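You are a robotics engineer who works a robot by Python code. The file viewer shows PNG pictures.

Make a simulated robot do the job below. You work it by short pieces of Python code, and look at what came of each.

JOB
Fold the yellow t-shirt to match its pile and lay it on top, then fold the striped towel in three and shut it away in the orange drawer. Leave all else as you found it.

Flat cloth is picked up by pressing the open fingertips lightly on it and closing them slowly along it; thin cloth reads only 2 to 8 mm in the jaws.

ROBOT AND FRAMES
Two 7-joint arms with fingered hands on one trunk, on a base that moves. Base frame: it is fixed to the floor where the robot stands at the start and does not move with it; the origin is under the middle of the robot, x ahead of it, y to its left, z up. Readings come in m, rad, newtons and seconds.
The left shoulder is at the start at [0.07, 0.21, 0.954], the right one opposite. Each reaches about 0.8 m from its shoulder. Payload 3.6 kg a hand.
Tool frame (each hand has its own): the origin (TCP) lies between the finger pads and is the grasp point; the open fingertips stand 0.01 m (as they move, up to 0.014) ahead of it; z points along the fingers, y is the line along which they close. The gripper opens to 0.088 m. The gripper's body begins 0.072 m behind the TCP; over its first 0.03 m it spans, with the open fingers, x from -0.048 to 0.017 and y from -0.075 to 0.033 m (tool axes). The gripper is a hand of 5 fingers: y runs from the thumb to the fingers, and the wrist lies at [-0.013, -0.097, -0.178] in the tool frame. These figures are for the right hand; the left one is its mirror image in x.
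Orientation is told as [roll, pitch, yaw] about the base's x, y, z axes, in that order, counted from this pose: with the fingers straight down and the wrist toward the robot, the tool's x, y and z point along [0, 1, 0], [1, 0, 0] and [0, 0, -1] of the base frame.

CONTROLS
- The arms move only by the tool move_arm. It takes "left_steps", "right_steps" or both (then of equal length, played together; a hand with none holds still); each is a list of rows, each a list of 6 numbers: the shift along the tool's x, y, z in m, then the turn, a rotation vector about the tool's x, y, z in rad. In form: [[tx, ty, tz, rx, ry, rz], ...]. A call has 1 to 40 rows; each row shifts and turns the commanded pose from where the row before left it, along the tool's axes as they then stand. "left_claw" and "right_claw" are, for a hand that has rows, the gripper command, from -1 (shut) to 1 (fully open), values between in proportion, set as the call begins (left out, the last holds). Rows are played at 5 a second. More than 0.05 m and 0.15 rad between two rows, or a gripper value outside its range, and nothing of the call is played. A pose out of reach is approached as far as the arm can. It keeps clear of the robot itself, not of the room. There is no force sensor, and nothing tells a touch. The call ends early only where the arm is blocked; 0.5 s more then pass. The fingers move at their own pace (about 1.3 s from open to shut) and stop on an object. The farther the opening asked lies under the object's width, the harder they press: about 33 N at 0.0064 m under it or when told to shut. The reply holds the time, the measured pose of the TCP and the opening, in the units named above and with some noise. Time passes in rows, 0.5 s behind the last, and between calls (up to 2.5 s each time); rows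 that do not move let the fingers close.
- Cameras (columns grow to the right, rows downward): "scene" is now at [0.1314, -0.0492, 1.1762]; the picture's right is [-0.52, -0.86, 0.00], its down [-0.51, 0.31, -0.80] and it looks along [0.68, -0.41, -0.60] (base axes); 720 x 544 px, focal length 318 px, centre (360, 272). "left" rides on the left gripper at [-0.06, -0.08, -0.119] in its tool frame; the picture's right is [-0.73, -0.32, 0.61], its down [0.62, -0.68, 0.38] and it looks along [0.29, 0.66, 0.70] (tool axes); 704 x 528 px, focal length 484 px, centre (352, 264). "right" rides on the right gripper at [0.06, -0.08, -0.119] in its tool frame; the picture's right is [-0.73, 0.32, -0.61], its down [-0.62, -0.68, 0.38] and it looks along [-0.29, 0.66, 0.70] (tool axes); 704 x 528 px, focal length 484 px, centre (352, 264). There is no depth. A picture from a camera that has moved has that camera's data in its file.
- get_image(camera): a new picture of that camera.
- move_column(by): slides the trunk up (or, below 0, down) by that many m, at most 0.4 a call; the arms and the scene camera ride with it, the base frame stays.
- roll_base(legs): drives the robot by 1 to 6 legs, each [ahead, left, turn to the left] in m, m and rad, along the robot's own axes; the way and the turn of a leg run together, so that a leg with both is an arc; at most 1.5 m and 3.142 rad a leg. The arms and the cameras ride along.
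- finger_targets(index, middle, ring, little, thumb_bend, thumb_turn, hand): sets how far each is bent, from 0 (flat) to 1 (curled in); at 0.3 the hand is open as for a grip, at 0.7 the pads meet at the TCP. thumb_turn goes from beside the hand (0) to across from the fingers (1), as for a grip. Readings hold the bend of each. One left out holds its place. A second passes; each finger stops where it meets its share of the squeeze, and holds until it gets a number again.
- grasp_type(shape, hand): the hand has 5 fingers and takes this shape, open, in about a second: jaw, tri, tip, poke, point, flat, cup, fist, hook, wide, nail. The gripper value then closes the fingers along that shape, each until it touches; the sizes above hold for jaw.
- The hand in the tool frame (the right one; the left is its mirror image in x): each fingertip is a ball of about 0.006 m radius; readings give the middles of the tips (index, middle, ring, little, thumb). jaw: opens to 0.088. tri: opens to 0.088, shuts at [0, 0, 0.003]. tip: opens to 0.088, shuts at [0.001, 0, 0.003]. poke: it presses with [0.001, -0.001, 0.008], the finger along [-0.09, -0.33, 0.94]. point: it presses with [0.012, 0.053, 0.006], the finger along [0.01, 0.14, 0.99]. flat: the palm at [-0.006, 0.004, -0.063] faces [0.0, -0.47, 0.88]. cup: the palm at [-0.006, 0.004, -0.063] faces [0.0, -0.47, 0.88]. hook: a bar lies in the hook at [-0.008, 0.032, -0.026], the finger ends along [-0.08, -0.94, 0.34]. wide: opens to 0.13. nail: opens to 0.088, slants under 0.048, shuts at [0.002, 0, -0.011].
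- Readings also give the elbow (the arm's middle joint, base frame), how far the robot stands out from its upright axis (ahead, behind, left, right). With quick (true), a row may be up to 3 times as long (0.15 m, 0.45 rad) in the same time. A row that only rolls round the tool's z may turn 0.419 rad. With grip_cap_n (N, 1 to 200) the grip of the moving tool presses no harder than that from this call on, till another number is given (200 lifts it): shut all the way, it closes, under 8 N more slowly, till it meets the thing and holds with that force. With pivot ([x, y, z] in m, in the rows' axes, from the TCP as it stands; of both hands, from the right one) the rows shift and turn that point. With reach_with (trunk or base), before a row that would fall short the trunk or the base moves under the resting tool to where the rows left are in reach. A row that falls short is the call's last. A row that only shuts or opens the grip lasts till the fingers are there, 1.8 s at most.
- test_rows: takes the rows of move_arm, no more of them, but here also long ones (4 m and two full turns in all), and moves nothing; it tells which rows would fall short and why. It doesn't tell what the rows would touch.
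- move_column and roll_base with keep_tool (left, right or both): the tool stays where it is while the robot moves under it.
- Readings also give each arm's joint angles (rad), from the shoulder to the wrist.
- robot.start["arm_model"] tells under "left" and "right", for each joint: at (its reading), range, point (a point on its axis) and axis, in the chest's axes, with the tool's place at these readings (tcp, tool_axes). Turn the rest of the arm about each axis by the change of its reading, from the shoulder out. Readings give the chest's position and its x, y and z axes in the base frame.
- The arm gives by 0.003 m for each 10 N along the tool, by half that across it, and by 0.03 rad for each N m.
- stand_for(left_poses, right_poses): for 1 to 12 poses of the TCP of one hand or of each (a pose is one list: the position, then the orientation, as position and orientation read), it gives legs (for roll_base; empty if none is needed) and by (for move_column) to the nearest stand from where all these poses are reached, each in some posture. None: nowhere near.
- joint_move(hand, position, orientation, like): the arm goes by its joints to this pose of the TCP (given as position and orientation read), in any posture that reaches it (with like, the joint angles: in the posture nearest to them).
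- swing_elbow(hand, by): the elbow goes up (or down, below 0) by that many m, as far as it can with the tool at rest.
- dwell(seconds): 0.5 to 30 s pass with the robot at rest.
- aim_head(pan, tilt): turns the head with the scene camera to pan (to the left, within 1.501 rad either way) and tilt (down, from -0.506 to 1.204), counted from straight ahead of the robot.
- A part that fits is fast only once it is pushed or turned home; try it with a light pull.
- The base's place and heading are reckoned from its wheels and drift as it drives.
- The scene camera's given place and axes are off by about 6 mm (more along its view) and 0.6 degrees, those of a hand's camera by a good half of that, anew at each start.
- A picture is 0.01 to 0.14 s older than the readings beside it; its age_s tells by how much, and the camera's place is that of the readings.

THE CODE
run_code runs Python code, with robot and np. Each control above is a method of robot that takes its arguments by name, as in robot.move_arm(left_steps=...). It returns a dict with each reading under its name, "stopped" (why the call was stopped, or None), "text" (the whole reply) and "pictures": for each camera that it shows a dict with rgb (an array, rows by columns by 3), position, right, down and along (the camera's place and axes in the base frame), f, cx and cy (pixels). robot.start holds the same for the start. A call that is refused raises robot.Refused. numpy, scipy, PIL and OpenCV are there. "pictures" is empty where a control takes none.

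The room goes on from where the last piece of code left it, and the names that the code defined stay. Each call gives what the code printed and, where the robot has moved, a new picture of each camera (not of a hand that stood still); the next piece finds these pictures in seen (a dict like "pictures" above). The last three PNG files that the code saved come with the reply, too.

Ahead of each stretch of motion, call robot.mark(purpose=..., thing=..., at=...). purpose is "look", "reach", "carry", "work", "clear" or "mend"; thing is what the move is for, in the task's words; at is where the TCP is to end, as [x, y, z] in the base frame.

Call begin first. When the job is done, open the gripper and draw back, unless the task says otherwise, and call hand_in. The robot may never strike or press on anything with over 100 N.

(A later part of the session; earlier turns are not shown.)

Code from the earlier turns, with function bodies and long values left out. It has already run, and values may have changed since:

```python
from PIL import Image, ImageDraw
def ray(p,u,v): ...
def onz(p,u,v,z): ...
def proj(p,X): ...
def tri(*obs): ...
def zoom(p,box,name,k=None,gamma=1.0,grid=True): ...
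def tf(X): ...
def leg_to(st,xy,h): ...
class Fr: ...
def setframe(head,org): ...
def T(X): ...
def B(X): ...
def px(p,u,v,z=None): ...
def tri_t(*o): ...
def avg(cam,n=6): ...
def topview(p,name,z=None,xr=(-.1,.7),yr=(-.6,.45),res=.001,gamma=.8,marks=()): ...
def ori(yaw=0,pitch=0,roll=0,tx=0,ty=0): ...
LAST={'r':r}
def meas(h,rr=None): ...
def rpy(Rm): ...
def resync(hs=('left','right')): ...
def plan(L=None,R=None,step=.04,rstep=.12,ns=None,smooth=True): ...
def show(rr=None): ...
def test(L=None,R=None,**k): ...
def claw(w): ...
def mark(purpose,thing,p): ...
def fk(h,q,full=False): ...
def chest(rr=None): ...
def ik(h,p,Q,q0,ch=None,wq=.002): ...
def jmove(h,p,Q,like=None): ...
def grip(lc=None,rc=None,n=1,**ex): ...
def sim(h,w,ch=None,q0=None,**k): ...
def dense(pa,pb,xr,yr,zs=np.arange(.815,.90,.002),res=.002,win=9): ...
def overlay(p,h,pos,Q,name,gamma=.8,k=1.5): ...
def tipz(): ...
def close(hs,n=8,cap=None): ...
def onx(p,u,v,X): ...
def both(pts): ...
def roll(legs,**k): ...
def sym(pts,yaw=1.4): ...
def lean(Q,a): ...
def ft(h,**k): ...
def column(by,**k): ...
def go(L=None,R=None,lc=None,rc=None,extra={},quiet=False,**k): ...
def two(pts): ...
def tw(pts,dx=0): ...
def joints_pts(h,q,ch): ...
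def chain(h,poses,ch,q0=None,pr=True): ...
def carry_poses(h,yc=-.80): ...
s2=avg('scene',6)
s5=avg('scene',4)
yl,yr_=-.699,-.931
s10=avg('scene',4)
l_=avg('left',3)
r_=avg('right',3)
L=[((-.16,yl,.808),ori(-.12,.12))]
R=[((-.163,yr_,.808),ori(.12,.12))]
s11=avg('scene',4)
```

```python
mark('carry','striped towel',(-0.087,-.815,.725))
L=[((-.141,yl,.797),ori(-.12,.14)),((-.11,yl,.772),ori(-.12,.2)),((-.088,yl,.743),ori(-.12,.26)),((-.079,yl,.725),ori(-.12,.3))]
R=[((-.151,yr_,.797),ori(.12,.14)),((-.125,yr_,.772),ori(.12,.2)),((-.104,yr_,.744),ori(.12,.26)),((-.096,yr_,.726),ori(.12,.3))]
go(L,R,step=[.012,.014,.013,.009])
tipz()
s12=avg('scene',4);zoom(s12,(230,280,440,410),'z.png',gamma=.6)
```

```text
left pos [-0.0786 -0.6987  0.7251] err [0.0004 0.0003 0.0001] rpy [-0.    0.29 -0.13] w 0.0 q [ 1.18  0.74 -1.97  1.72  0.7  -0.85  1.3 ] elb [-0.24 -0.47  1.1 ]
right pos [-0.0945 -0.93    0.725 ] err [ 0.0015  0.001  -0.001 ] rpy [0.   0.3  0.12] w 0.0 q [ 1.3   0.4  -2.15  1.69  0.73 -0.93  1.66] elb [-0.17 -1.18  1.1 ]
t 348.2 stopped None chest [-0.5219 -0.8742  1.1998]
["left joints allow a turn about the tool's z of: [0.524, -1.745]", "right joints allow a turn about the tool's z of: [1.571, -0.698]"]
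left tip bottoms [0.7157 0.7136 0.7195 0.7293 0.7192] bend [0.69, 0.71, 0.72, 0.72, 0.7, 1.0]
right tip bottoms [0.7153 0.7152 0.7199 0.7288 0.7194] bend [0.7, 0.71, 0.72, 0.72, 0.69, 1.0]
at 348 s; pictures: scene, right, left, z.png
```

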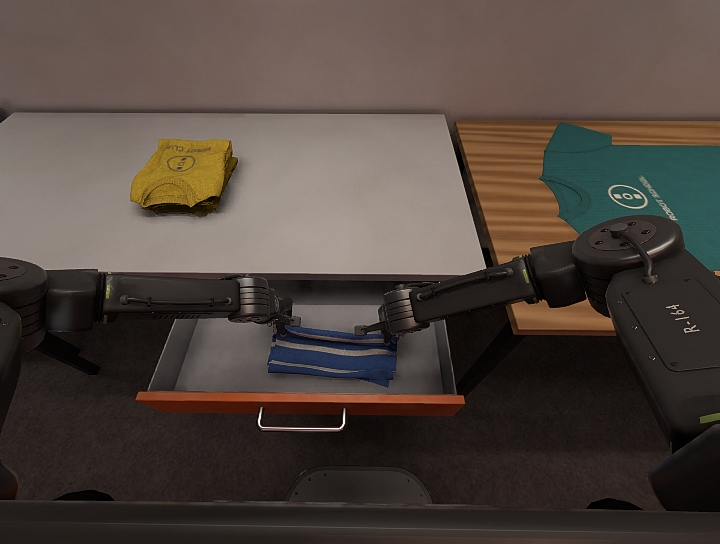

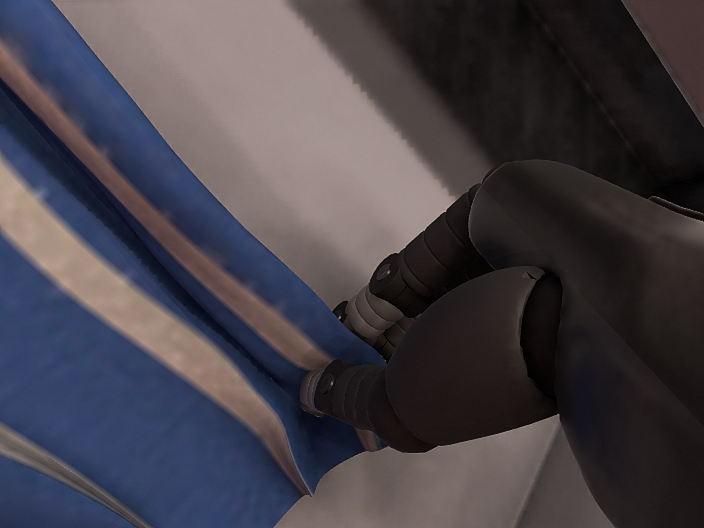

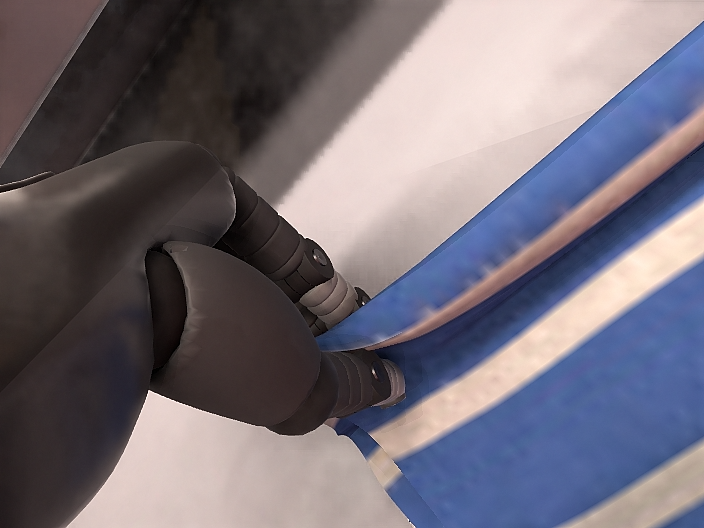

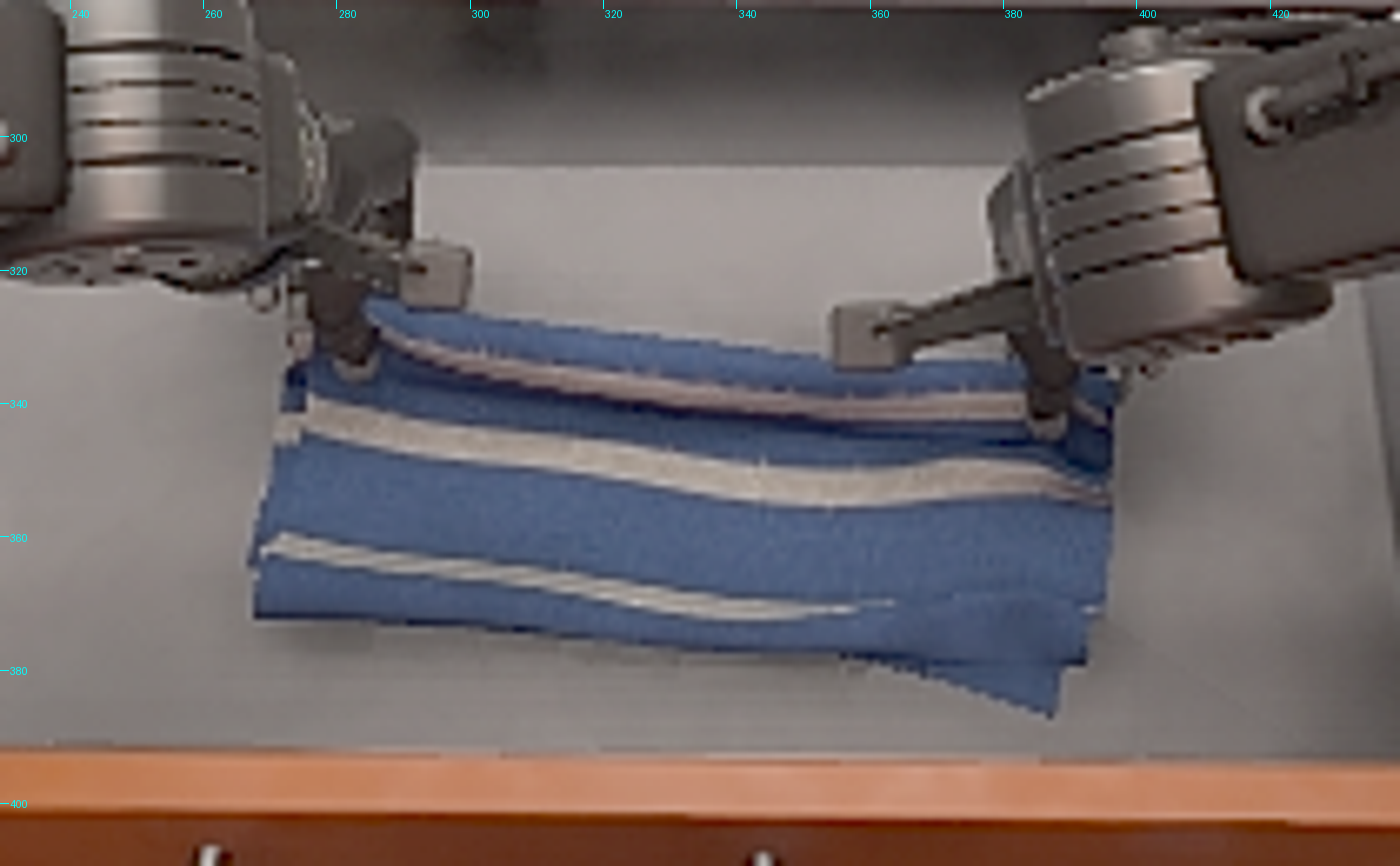

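```python
mark('clear','striped towel',(-0.07,-.815,.729))
L=[((-.065,yl,.729),ori(-.12,.22))];R=[((-.076,yr_,.729),ori(.12,.24))]
go(L,R,lc=claw(.046),rc=claw(.046),ns=[4])
tipz()
s13=avg('scene',4);zoom(s13,(230,280,440,410),'z.png',gamma=.6)
```

```text
left pos [-0.064  -0.6994  0.7304] err [ 0.001  -0.0004  0.0014] rpy [-0.    0.22 -0.12] w 0.0466 q [ 1.16  0.75 -1.95  1.72  0.61 -0.84  1.34] elb [-0.24 -0.47  1.09]
right pos [-0.0749 -0.9296  0.7294] err [0.0011 0.0014 0.0004] rpy [-0.    0.24  0.12] w 0.0455 q [ 1.29  0.39 -2.14  1.66  0.67 -0.93  1.67] elb [-0.17 -1.17  1.1 ]
t 349.4 stopped None chest [-0.5217 -0.8741  1.1997]
["left joints allow a turn about the tool's z of: [0.524, -1.92]", "right joints allow a turn about the tool's z of: [1.571, -0.698]"]
left tip bottoms [0.715  0.7153 0.7178 0.7278 0.7283] bend [0.49, 0.49, 0.49, 0.49, 0.49, 1.0]
right tip bottoms [0.713  0.7131 0.7159 0.7252 0.7268] bend [0.49, 0.49, 0.49, 0.49, 0.49, 1.0]
at 349 s; pictures: scene, right, left, z.png
```

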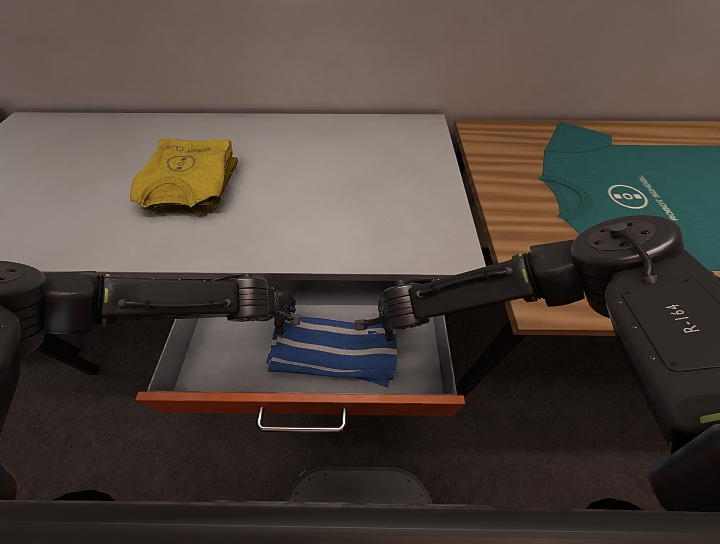

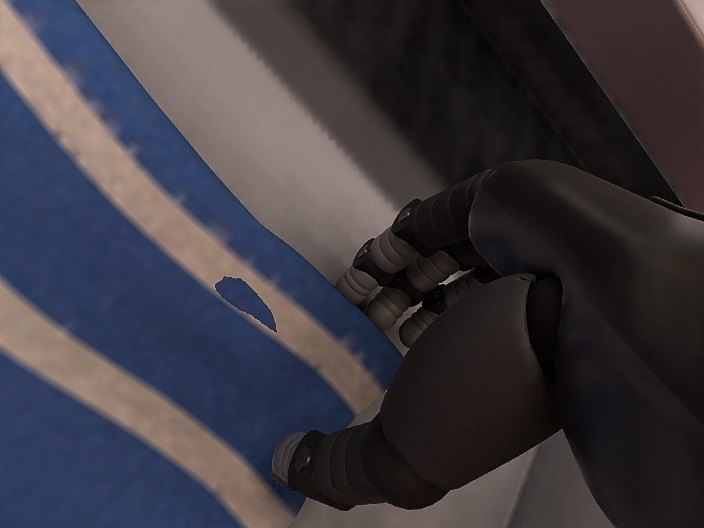

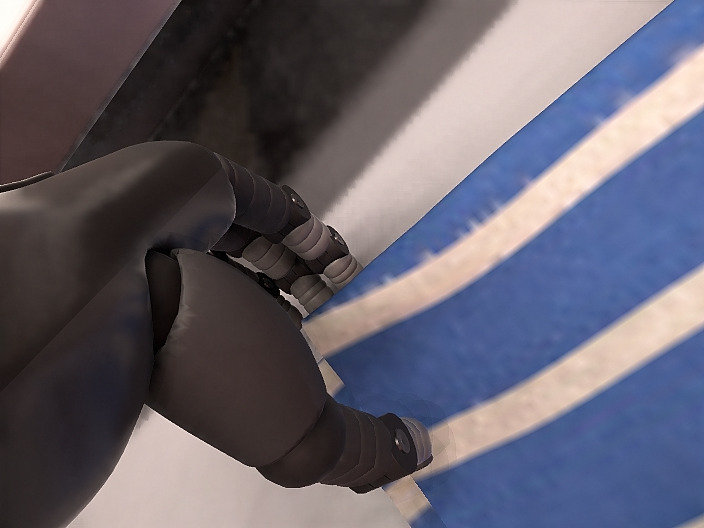

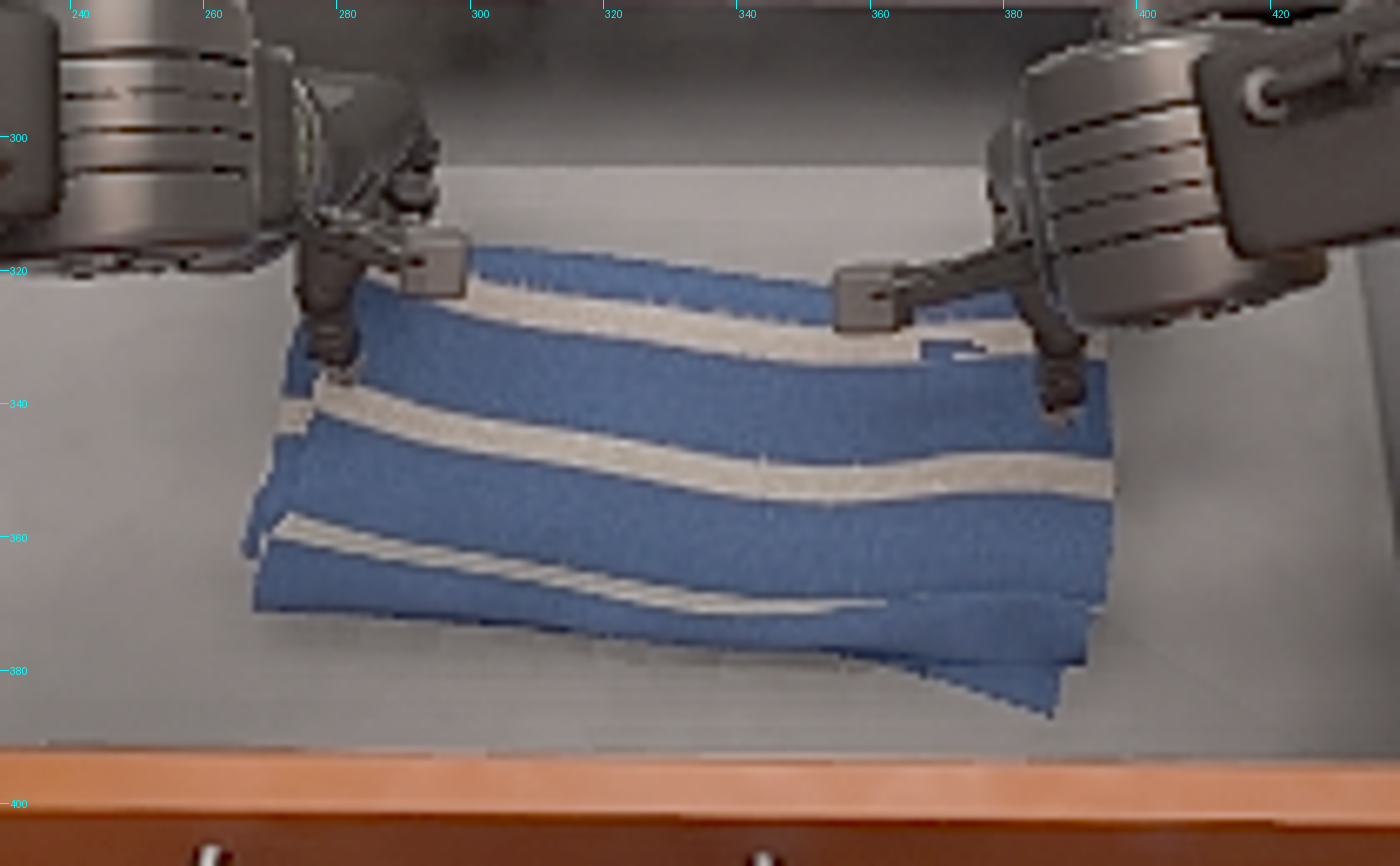

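```python
mark('clear','striped towel',(-0.11,-.82,.85))
L=[((-.054,-.692,.732),ori(-.12,.12)),((-.058,-.688,.76),ori(-.12,.07)),((-.11,-.68,.85),ori(-.14,-.25))]
R=[((-.068,-.936,.732),ori(.12,.14)),((-.072,-.94,.76),ori(.12,.07)),((-.11,-.975,.85),ori(.14,-.25))]
go(L,R,ns=[2,3,5])
s14=avg('scene',6);zoom(s14,(230,280,440,410),'z.png',gamma=.6)
```

```text
left pos [-0.11   -0.6788  0.8509] err [-0.      0.0012  0.0009] rpy [ 0.   -0.25 -0.14] w 0.0466 q [ 1.08  1.14 -1.87  2.33 -0.11 -1.06  1.64] elb [-0.33 -0.4   1.12]
right pos [-0.1093 -0.9742  0.8492] err [ 0.0007  0.0008 -0.0008] rpy [ 0.   -0.25  0.14] w 0.0459 q [ 1.35  0.73 -2.17  2.3  -0.02 -1.37  1.93] elb [-0.21 -1.27  1.13]
t 352.4 stopped None chest [-0.5214 -0.8741  1.1996]
["left joints allow a turn about the tool's z of: [1.047, -0.349]", "right joints allow a turn about the tool's z of: [0.0, -1.396]"]
at 352 s; pictures: scene, right, left, z.png
```

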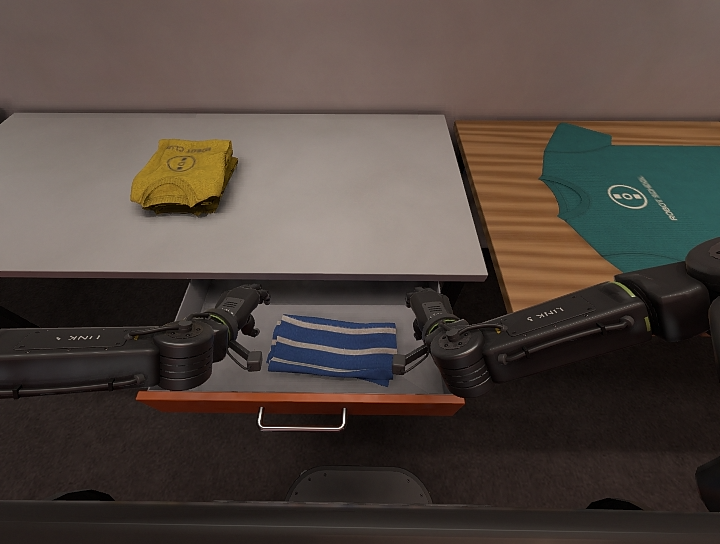

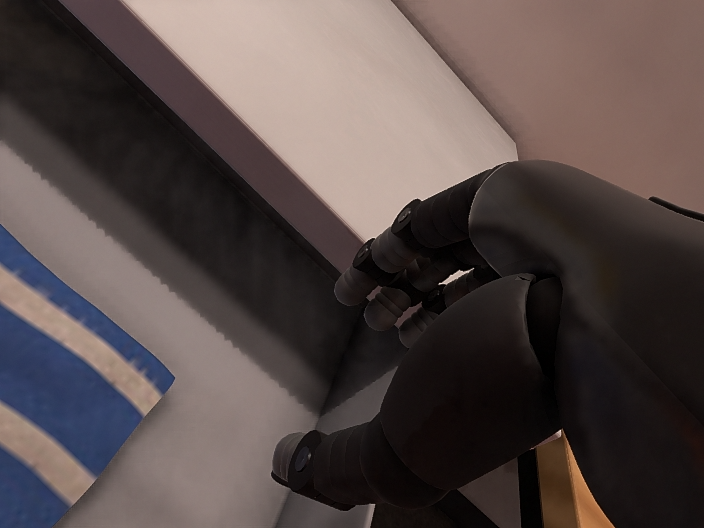

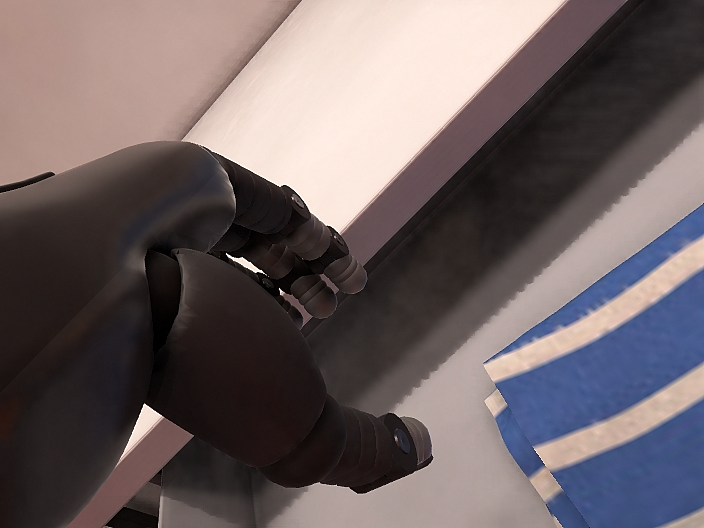

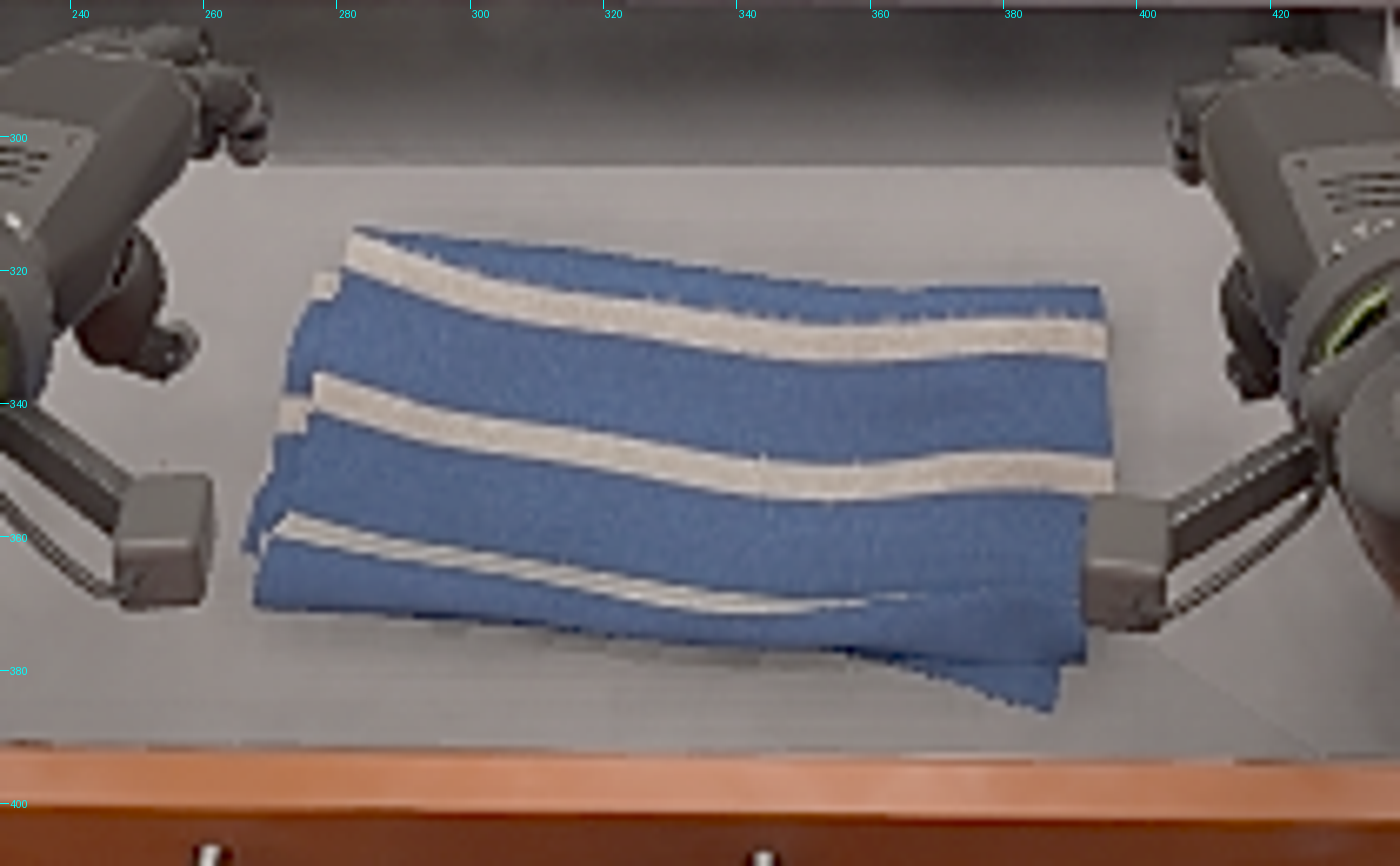

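```python
for n,uv,z in[('far L',(283,314),.715),('far R',(394.5,322.5),.715),('fold L',(268,370),.715),('fold R',(392,379),.715),('hem R',(387.5,386),.707),('far mid',(340,320),.715),('fold mid',(335,376),.715)]:print(n,px(s14,*uv,z).round(3))
topview(s14,'t.png',z=.715,xr=(-.26,.03),yr=(-1.06,-.58),res=.0004,gamma=.6)
print('bar',px(s14,300,429.5,.7405),px(s2,311,294.3,.7405),'front top',px(s14,300,402,.786))
```

```text
far L [-0.037 -0.683  0.715]
far R [-0.056 -0.95   0.715]
fold L [-0.173 -0.672  0.715]
fold R [-0.188 -0.938  0.715]
hem R [-0.201 -0.928  0.707]
far mid [-0.051 -0.821  0.715]
fold mid [-0.184 -0.817  0.715]
bar [-0.2921 -0.7592  0.7405] [-0.0276 -0.7593  0.7405] front top [-0.2539 -0.7615  0.786 ]
at 352 s; pictures: t.png
```

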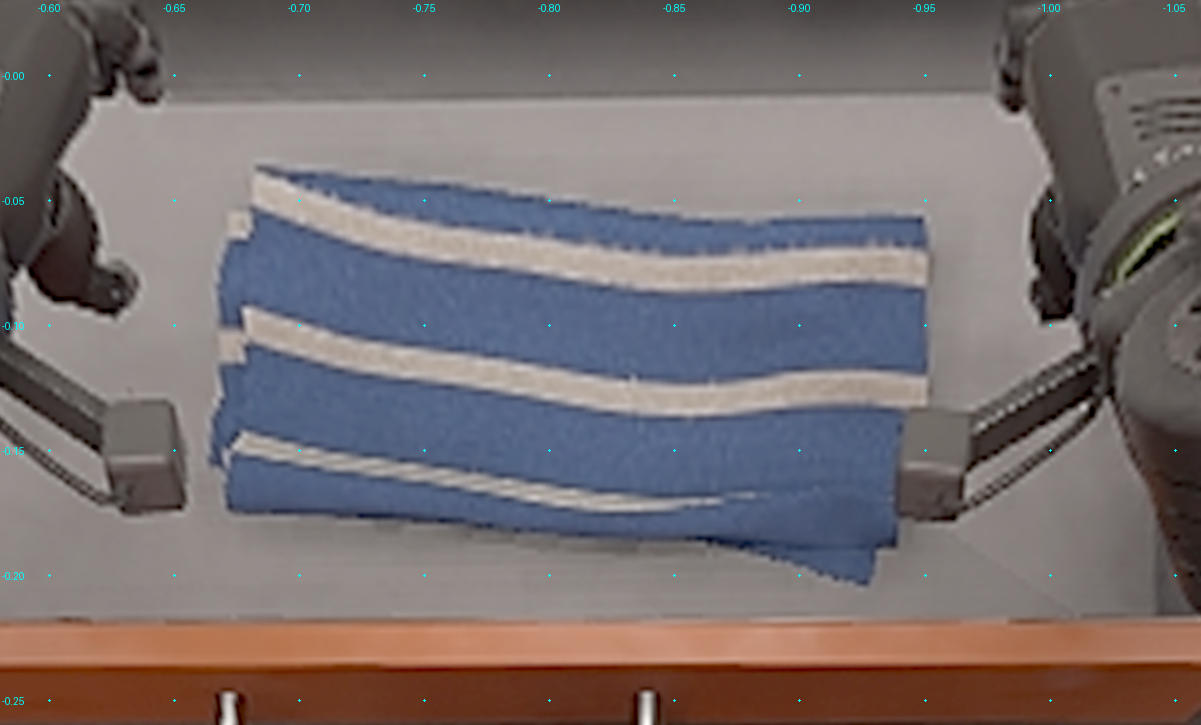

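```python
yp=-.632;Qp=ori(-.15,-1.0)
L=[((-.16,-.66,.858),ori(-.17,-.65)),((-.25,-.64,.842),ori(-.17,-.95)),((-.295,yp,.795),Qp),((-.285,yp,.738),Qp)]
test(L=L+[((0.0,yp,.738),Qp)],step=[.03,.035,.025,.022,.03])
mark('reach','orange drawer',(-.285,yp,.738))
go(L=L,lc=claw(.008),step=[.03,.035,.025,.022])
l4=avg('left',3);s15=avg('scene',4)
```

```text
23 rows: every row is in reach
left fingertips at the last pose, as now bent (base frame): [[0.766, -0.129, 0.761], [0.778, -0.121, 0.761], [0.789, -0.112, 0.763], [0.796, -0.099, 0.77], [0.754, -0.099, 0.711]]
left pos [-0.2847 -0.6316  0.7369] err [ 0.0003  0.0004 -0.0011] rpy [ 0.   -1.   -0.15] w 0.0068 q [-0.49  0.86 -0.95  1.62 -2.06 -1.3   2.57] elb [-0.55 -0.44  1.  ]
right pos [-0.1095 -0.9743  0.8489] err [ 0.0005  0.0007 -0.0011] rpy [ 0.   -0.25  0.14] w 0.0459 q [ 1.35  0.73 -2.17  2.29 -0.02 -1.37  1.93] elb [-0.21 -1.27  1.13]
t 355.7 stopped None chest [-0.5235 -0.8725  1.2002]
["left joints allow a turn about the tool's z of: [2.793, -1.047]"]
at 356 s; pictures: scene, left
```

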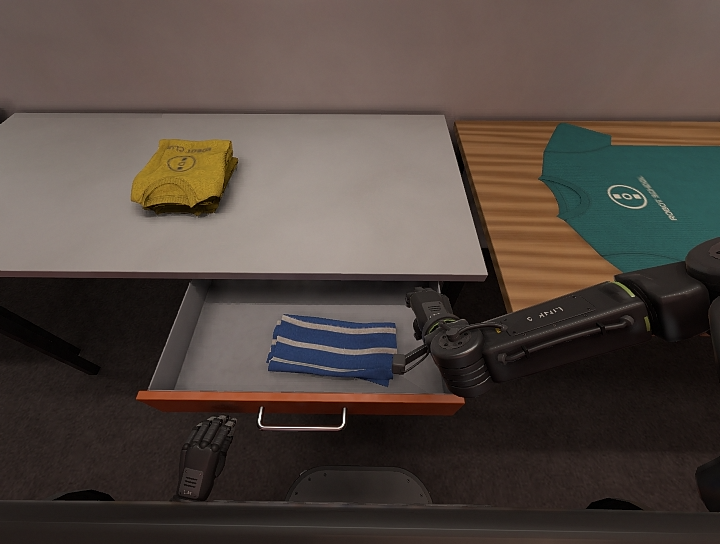

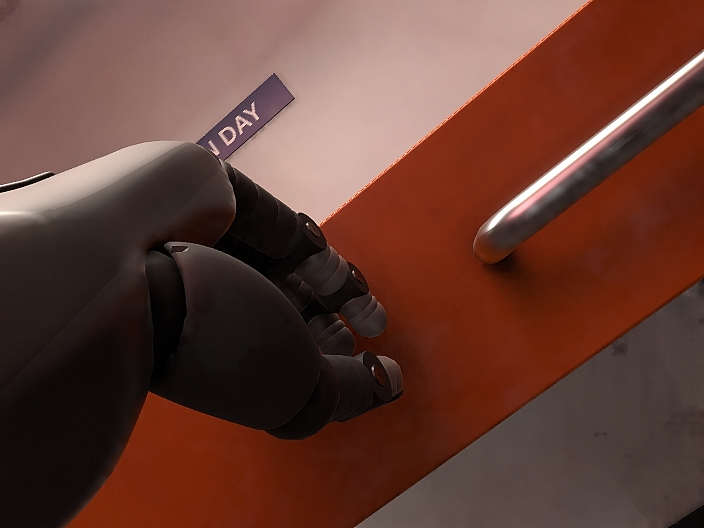

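```python
mark('work','orange drawer',(-.018,yp,.738))
go(L=[((-.262,yp,.738),Qp),((-.045,yp,.738),Qp),((-.018,yp,.738),Qp)],step=[.008,.022,.009])
l5=avg('left',3);s16=avg('scene',6);zoom(s16,(170,255,470,335),'z.png',gamma=.6)
print('bar',px(s16,315,312,.7405))
```

```text
left pos [-0.0166 -0.6328  0.7389] err [ 0.0014 -0.0008  0.0009] rpy [ 0.   -1.   -0.15] w 0.0069 q [ 0.1   0.66 -0.86  1.3  -1.97 -0.8   2.71] elb [-0.42 -0.49  0.94]
right pos [-0.1097 -0.9743  0.849 ] err [ 0.0003  0.0007 -0.001 ] rpy [ 0.   -0.25  0.14] w 0.0459 q [ 1.35  0.73 -2.17  2.3  -0.02 -1.37  1.93] elb [-0.21 -1.27  1.13]
t 359.4 stopped None chest [-0.523  -0.8743  1.1989]
["left joints allow a turn about the tool's z of: [2.618, -3.316]"]
bar [-0.045  -0.7637  0.7405]
at 359 s; pictures: scene, left, z.png
```

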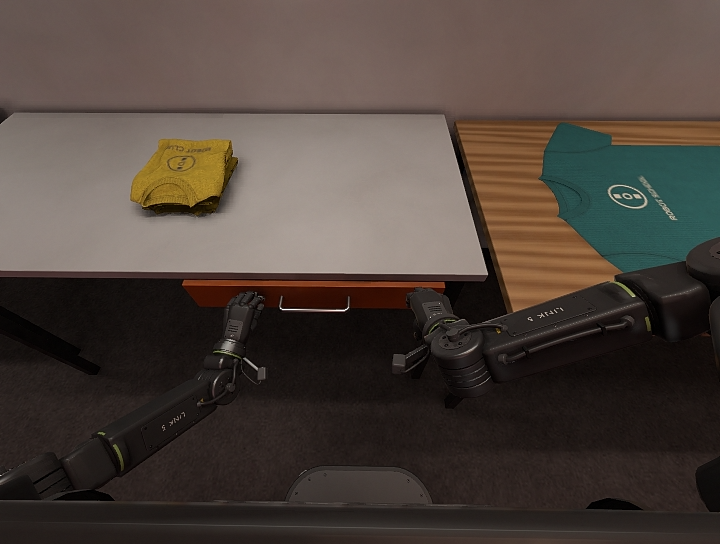

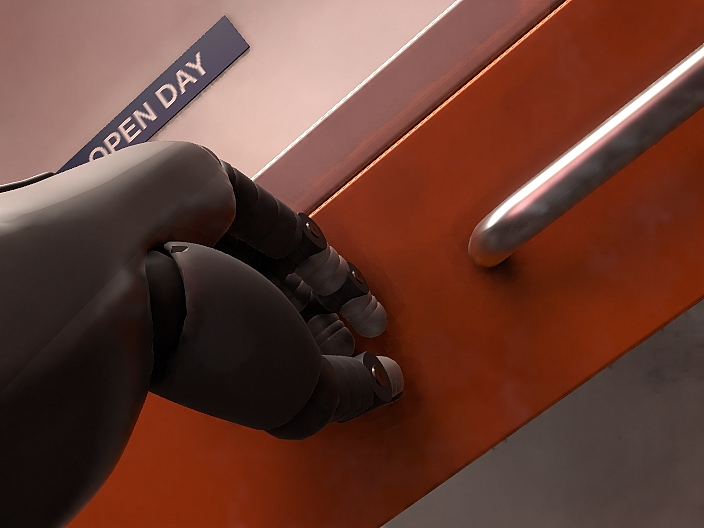

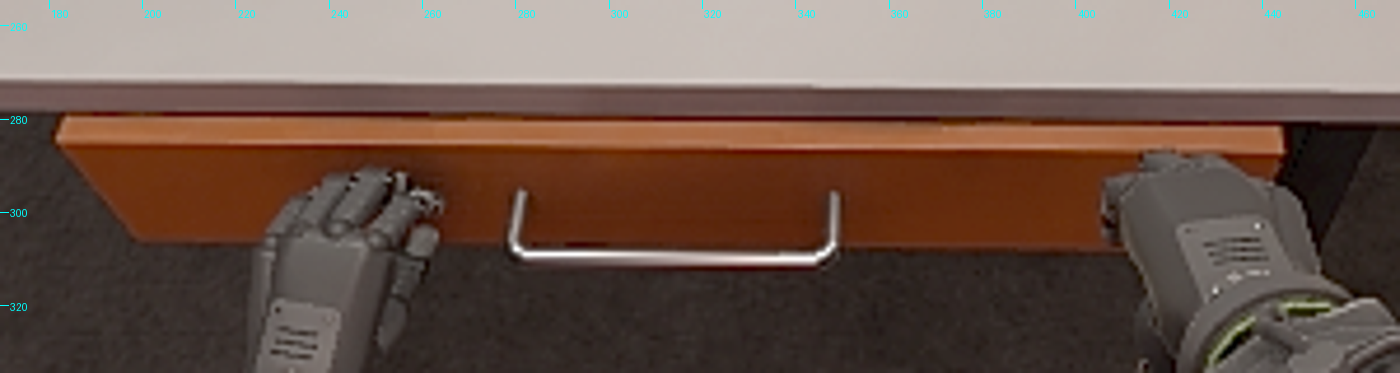

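```python
def gap(s,ub,vb,ut,vt,ue,ve): 
    return px(s,ub,vb,.7405)[0].round(4),px(s,ut,vt,.786)[0].round(4),px(s,ue,ve)[0].round(4)
print('shut',gap(s2,311,294.3,311,269,311,259.2))
print('now ',gap(s16,315,309.8,315,286.2,315,273.2))
zoom(s16,(265,262,365,322),'z.png',gamma=.7)
p,Q=meas('left');print((p+np.array(LAST['r']['left_fingertips'])@Q.T)[:,0]+.006)
```

```text
shut (np.float64(-0.0276), np.float64(0.0088), np.float64(0.0079))
now  (np.float64(-0.0393), np.float64(-0.0033), np.float64(0.0075))
[-0.0035 -0.0012 -0.0022 -0.007  -0.0138]
at 359 s; pictures: z.png
```

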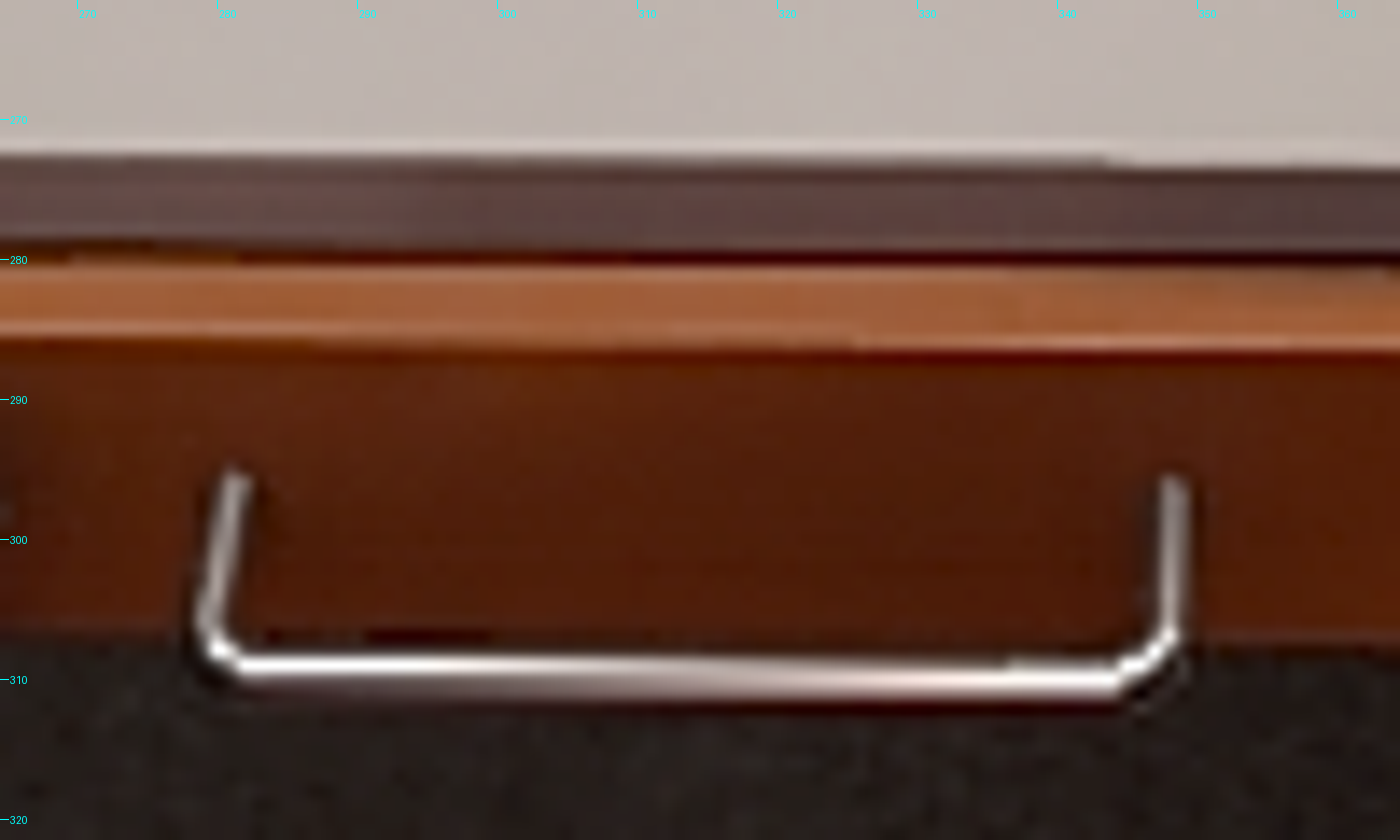

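```python
mark('work','orange drawer',(-.002,yp,.738))
go(L=[((-.002,yp,.738),Qp)],step=.0045)
s17=avg('scene',6);zoom(s17,(265,262,365,322),'z.png',gamma=.7)
p,Q=meas('left');print((p+np.array(LAST['r']['left_fingertips'])@Q.T)[:,0]+.006,LAST['r']['left_bend'])
```

```text
left pos [-0.005  -0.6327  0.7398] err [-0.003  -0.0007  0.0018] rpy [ 0.01 -1.01 -0.15] w 0.0064 q [ 0.14  0.64 -0.87  1.25 -1.98 -0.79  2.73] elb [-0.4  -0.5   0.94]
right pos [-0.109  -0.9754  0.8487] err [ 0.001  -0.0004 -0.0013] rpy [ 0.   -0.25  0.14] w 0.0459 q [ 1.35  0.73 -2.17  2.3  -0.02 -1.37  1.93] elb [-0.21 -1.27  1.13]
t 360.7 stopped None chest [-0.5254 -0.8739  1.1985]
["left joints allow a turn about the tool's z of: [2.618, -3.142]"]
[ 0.0081  0.0088  0.0094  0.0045 -0.0021] [0.67, 0.68, 0.67, 0.66, 0.68, 1.0]
at 361 s; pictures: scene, left, z.png
```

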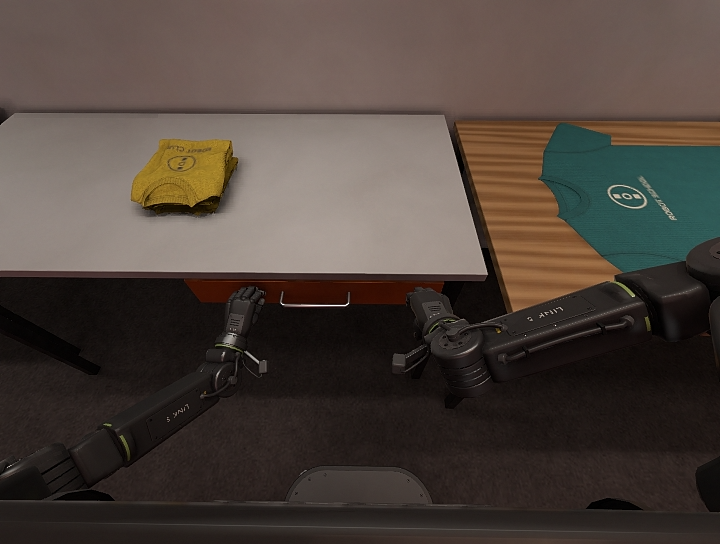

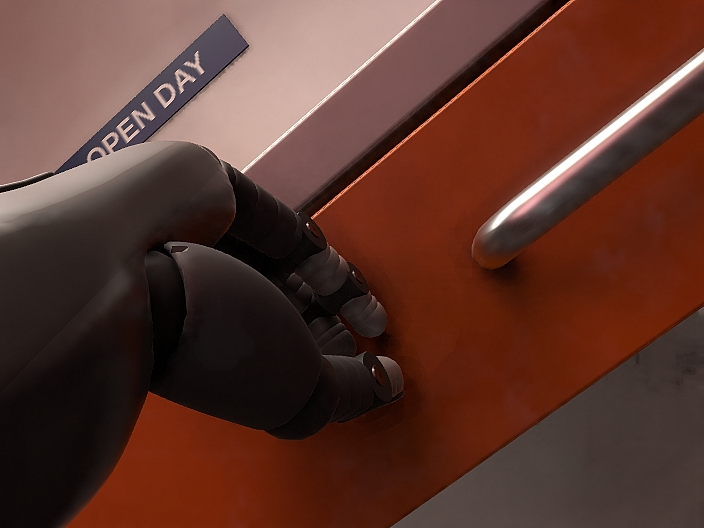

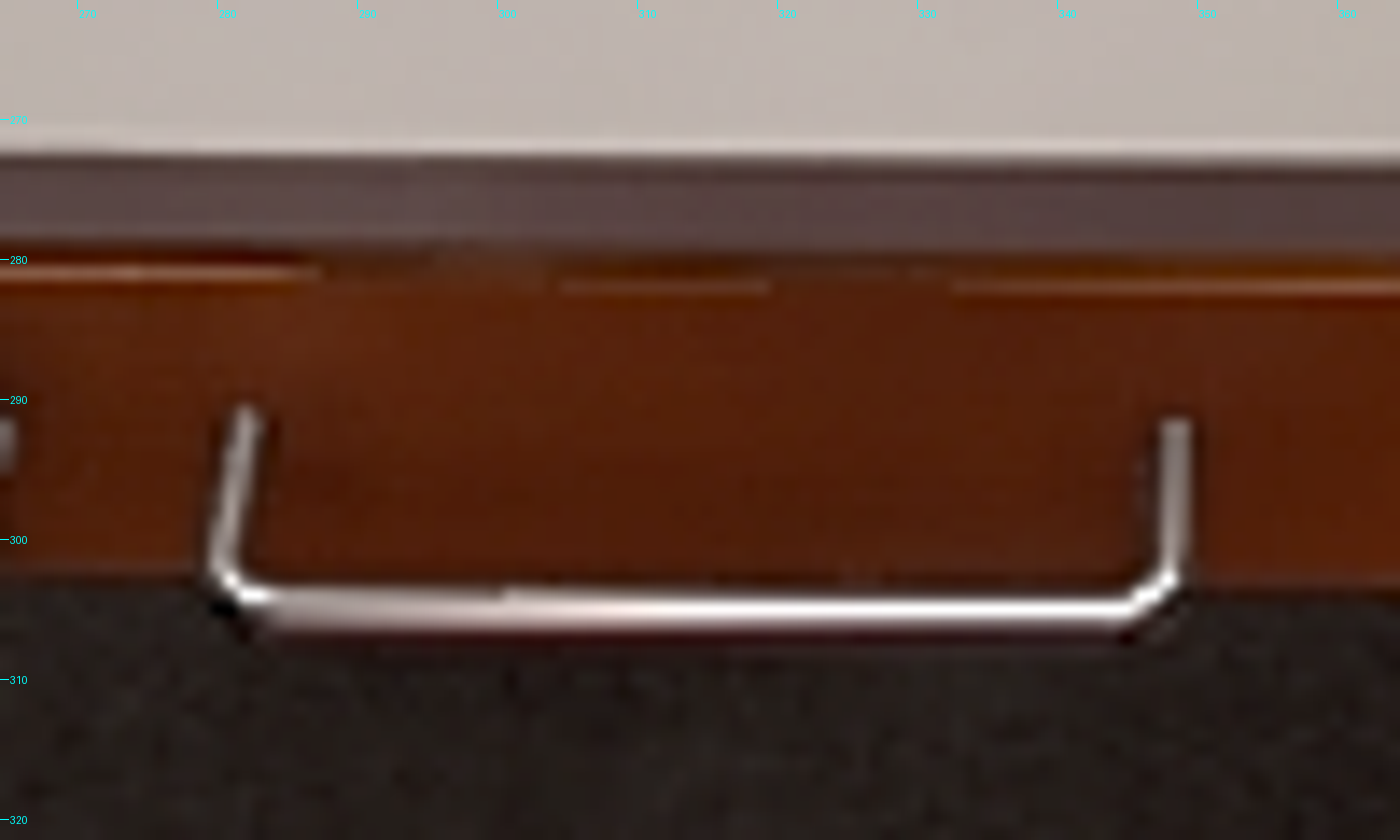

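```python
mark('clear','orange drawer',(-.16,-.63,.77))
go(L=[((-.04,yp,.742),Qp)],step=.02,quiet=True)
go(L=[((-.17,-.63,.77),ori(-.18,-.85))],R=[((-.18,-1.03,.79),ori(.18,-.65))],lc=1,rc=1,ns=[6])
s18=avg('scene',6)
Image.fromarray((255*(s18['rgb']/255.)**.7).astype(np.uint8)).resize((1440,1088),Image.BICUBIC).save('s.png')
zoom(s18,(110,120,270,235),'z.png',gamma=.7)
print('now ',gap(s18,315,305.3,315,282,315,273.2))
```

```text
left pos [-0.1704 -0.6306  0.7702] err [-0.0004 -0.0006  0.0002] rpy [-0.   -0.85 -0.17] w 0.0868 q [-0.37  0.96 -0.77  1.86 -1.75 -0.86  2.4 ] elb [-0.51 -0.43  1.01]
right pos [-0.1788 -1.0296  0.789 ] err [ 0.0012  0.0004 -0.001 ] rpy [ 0.   -0.65  0.18] w 0.0811 q [ 0.68  0.95 -2.05  2.13 -1.04 -1.4   2.06] elb [-0.34 -1.32  1.04]
t 363.5 stopped None chest [-0.5236 -0.8747  1.1994]
["left joints allow a turn about the tool's z of: [1.571, -2.443]", "right joints allow a turn about the tool's z of: [1.745, -1.745]"]
now  (np.float64(-0.0271), np.float64(0.0084), np.float64(0.0078))
at 364 s; pictures: scene, right, left, s.png, z.png
```

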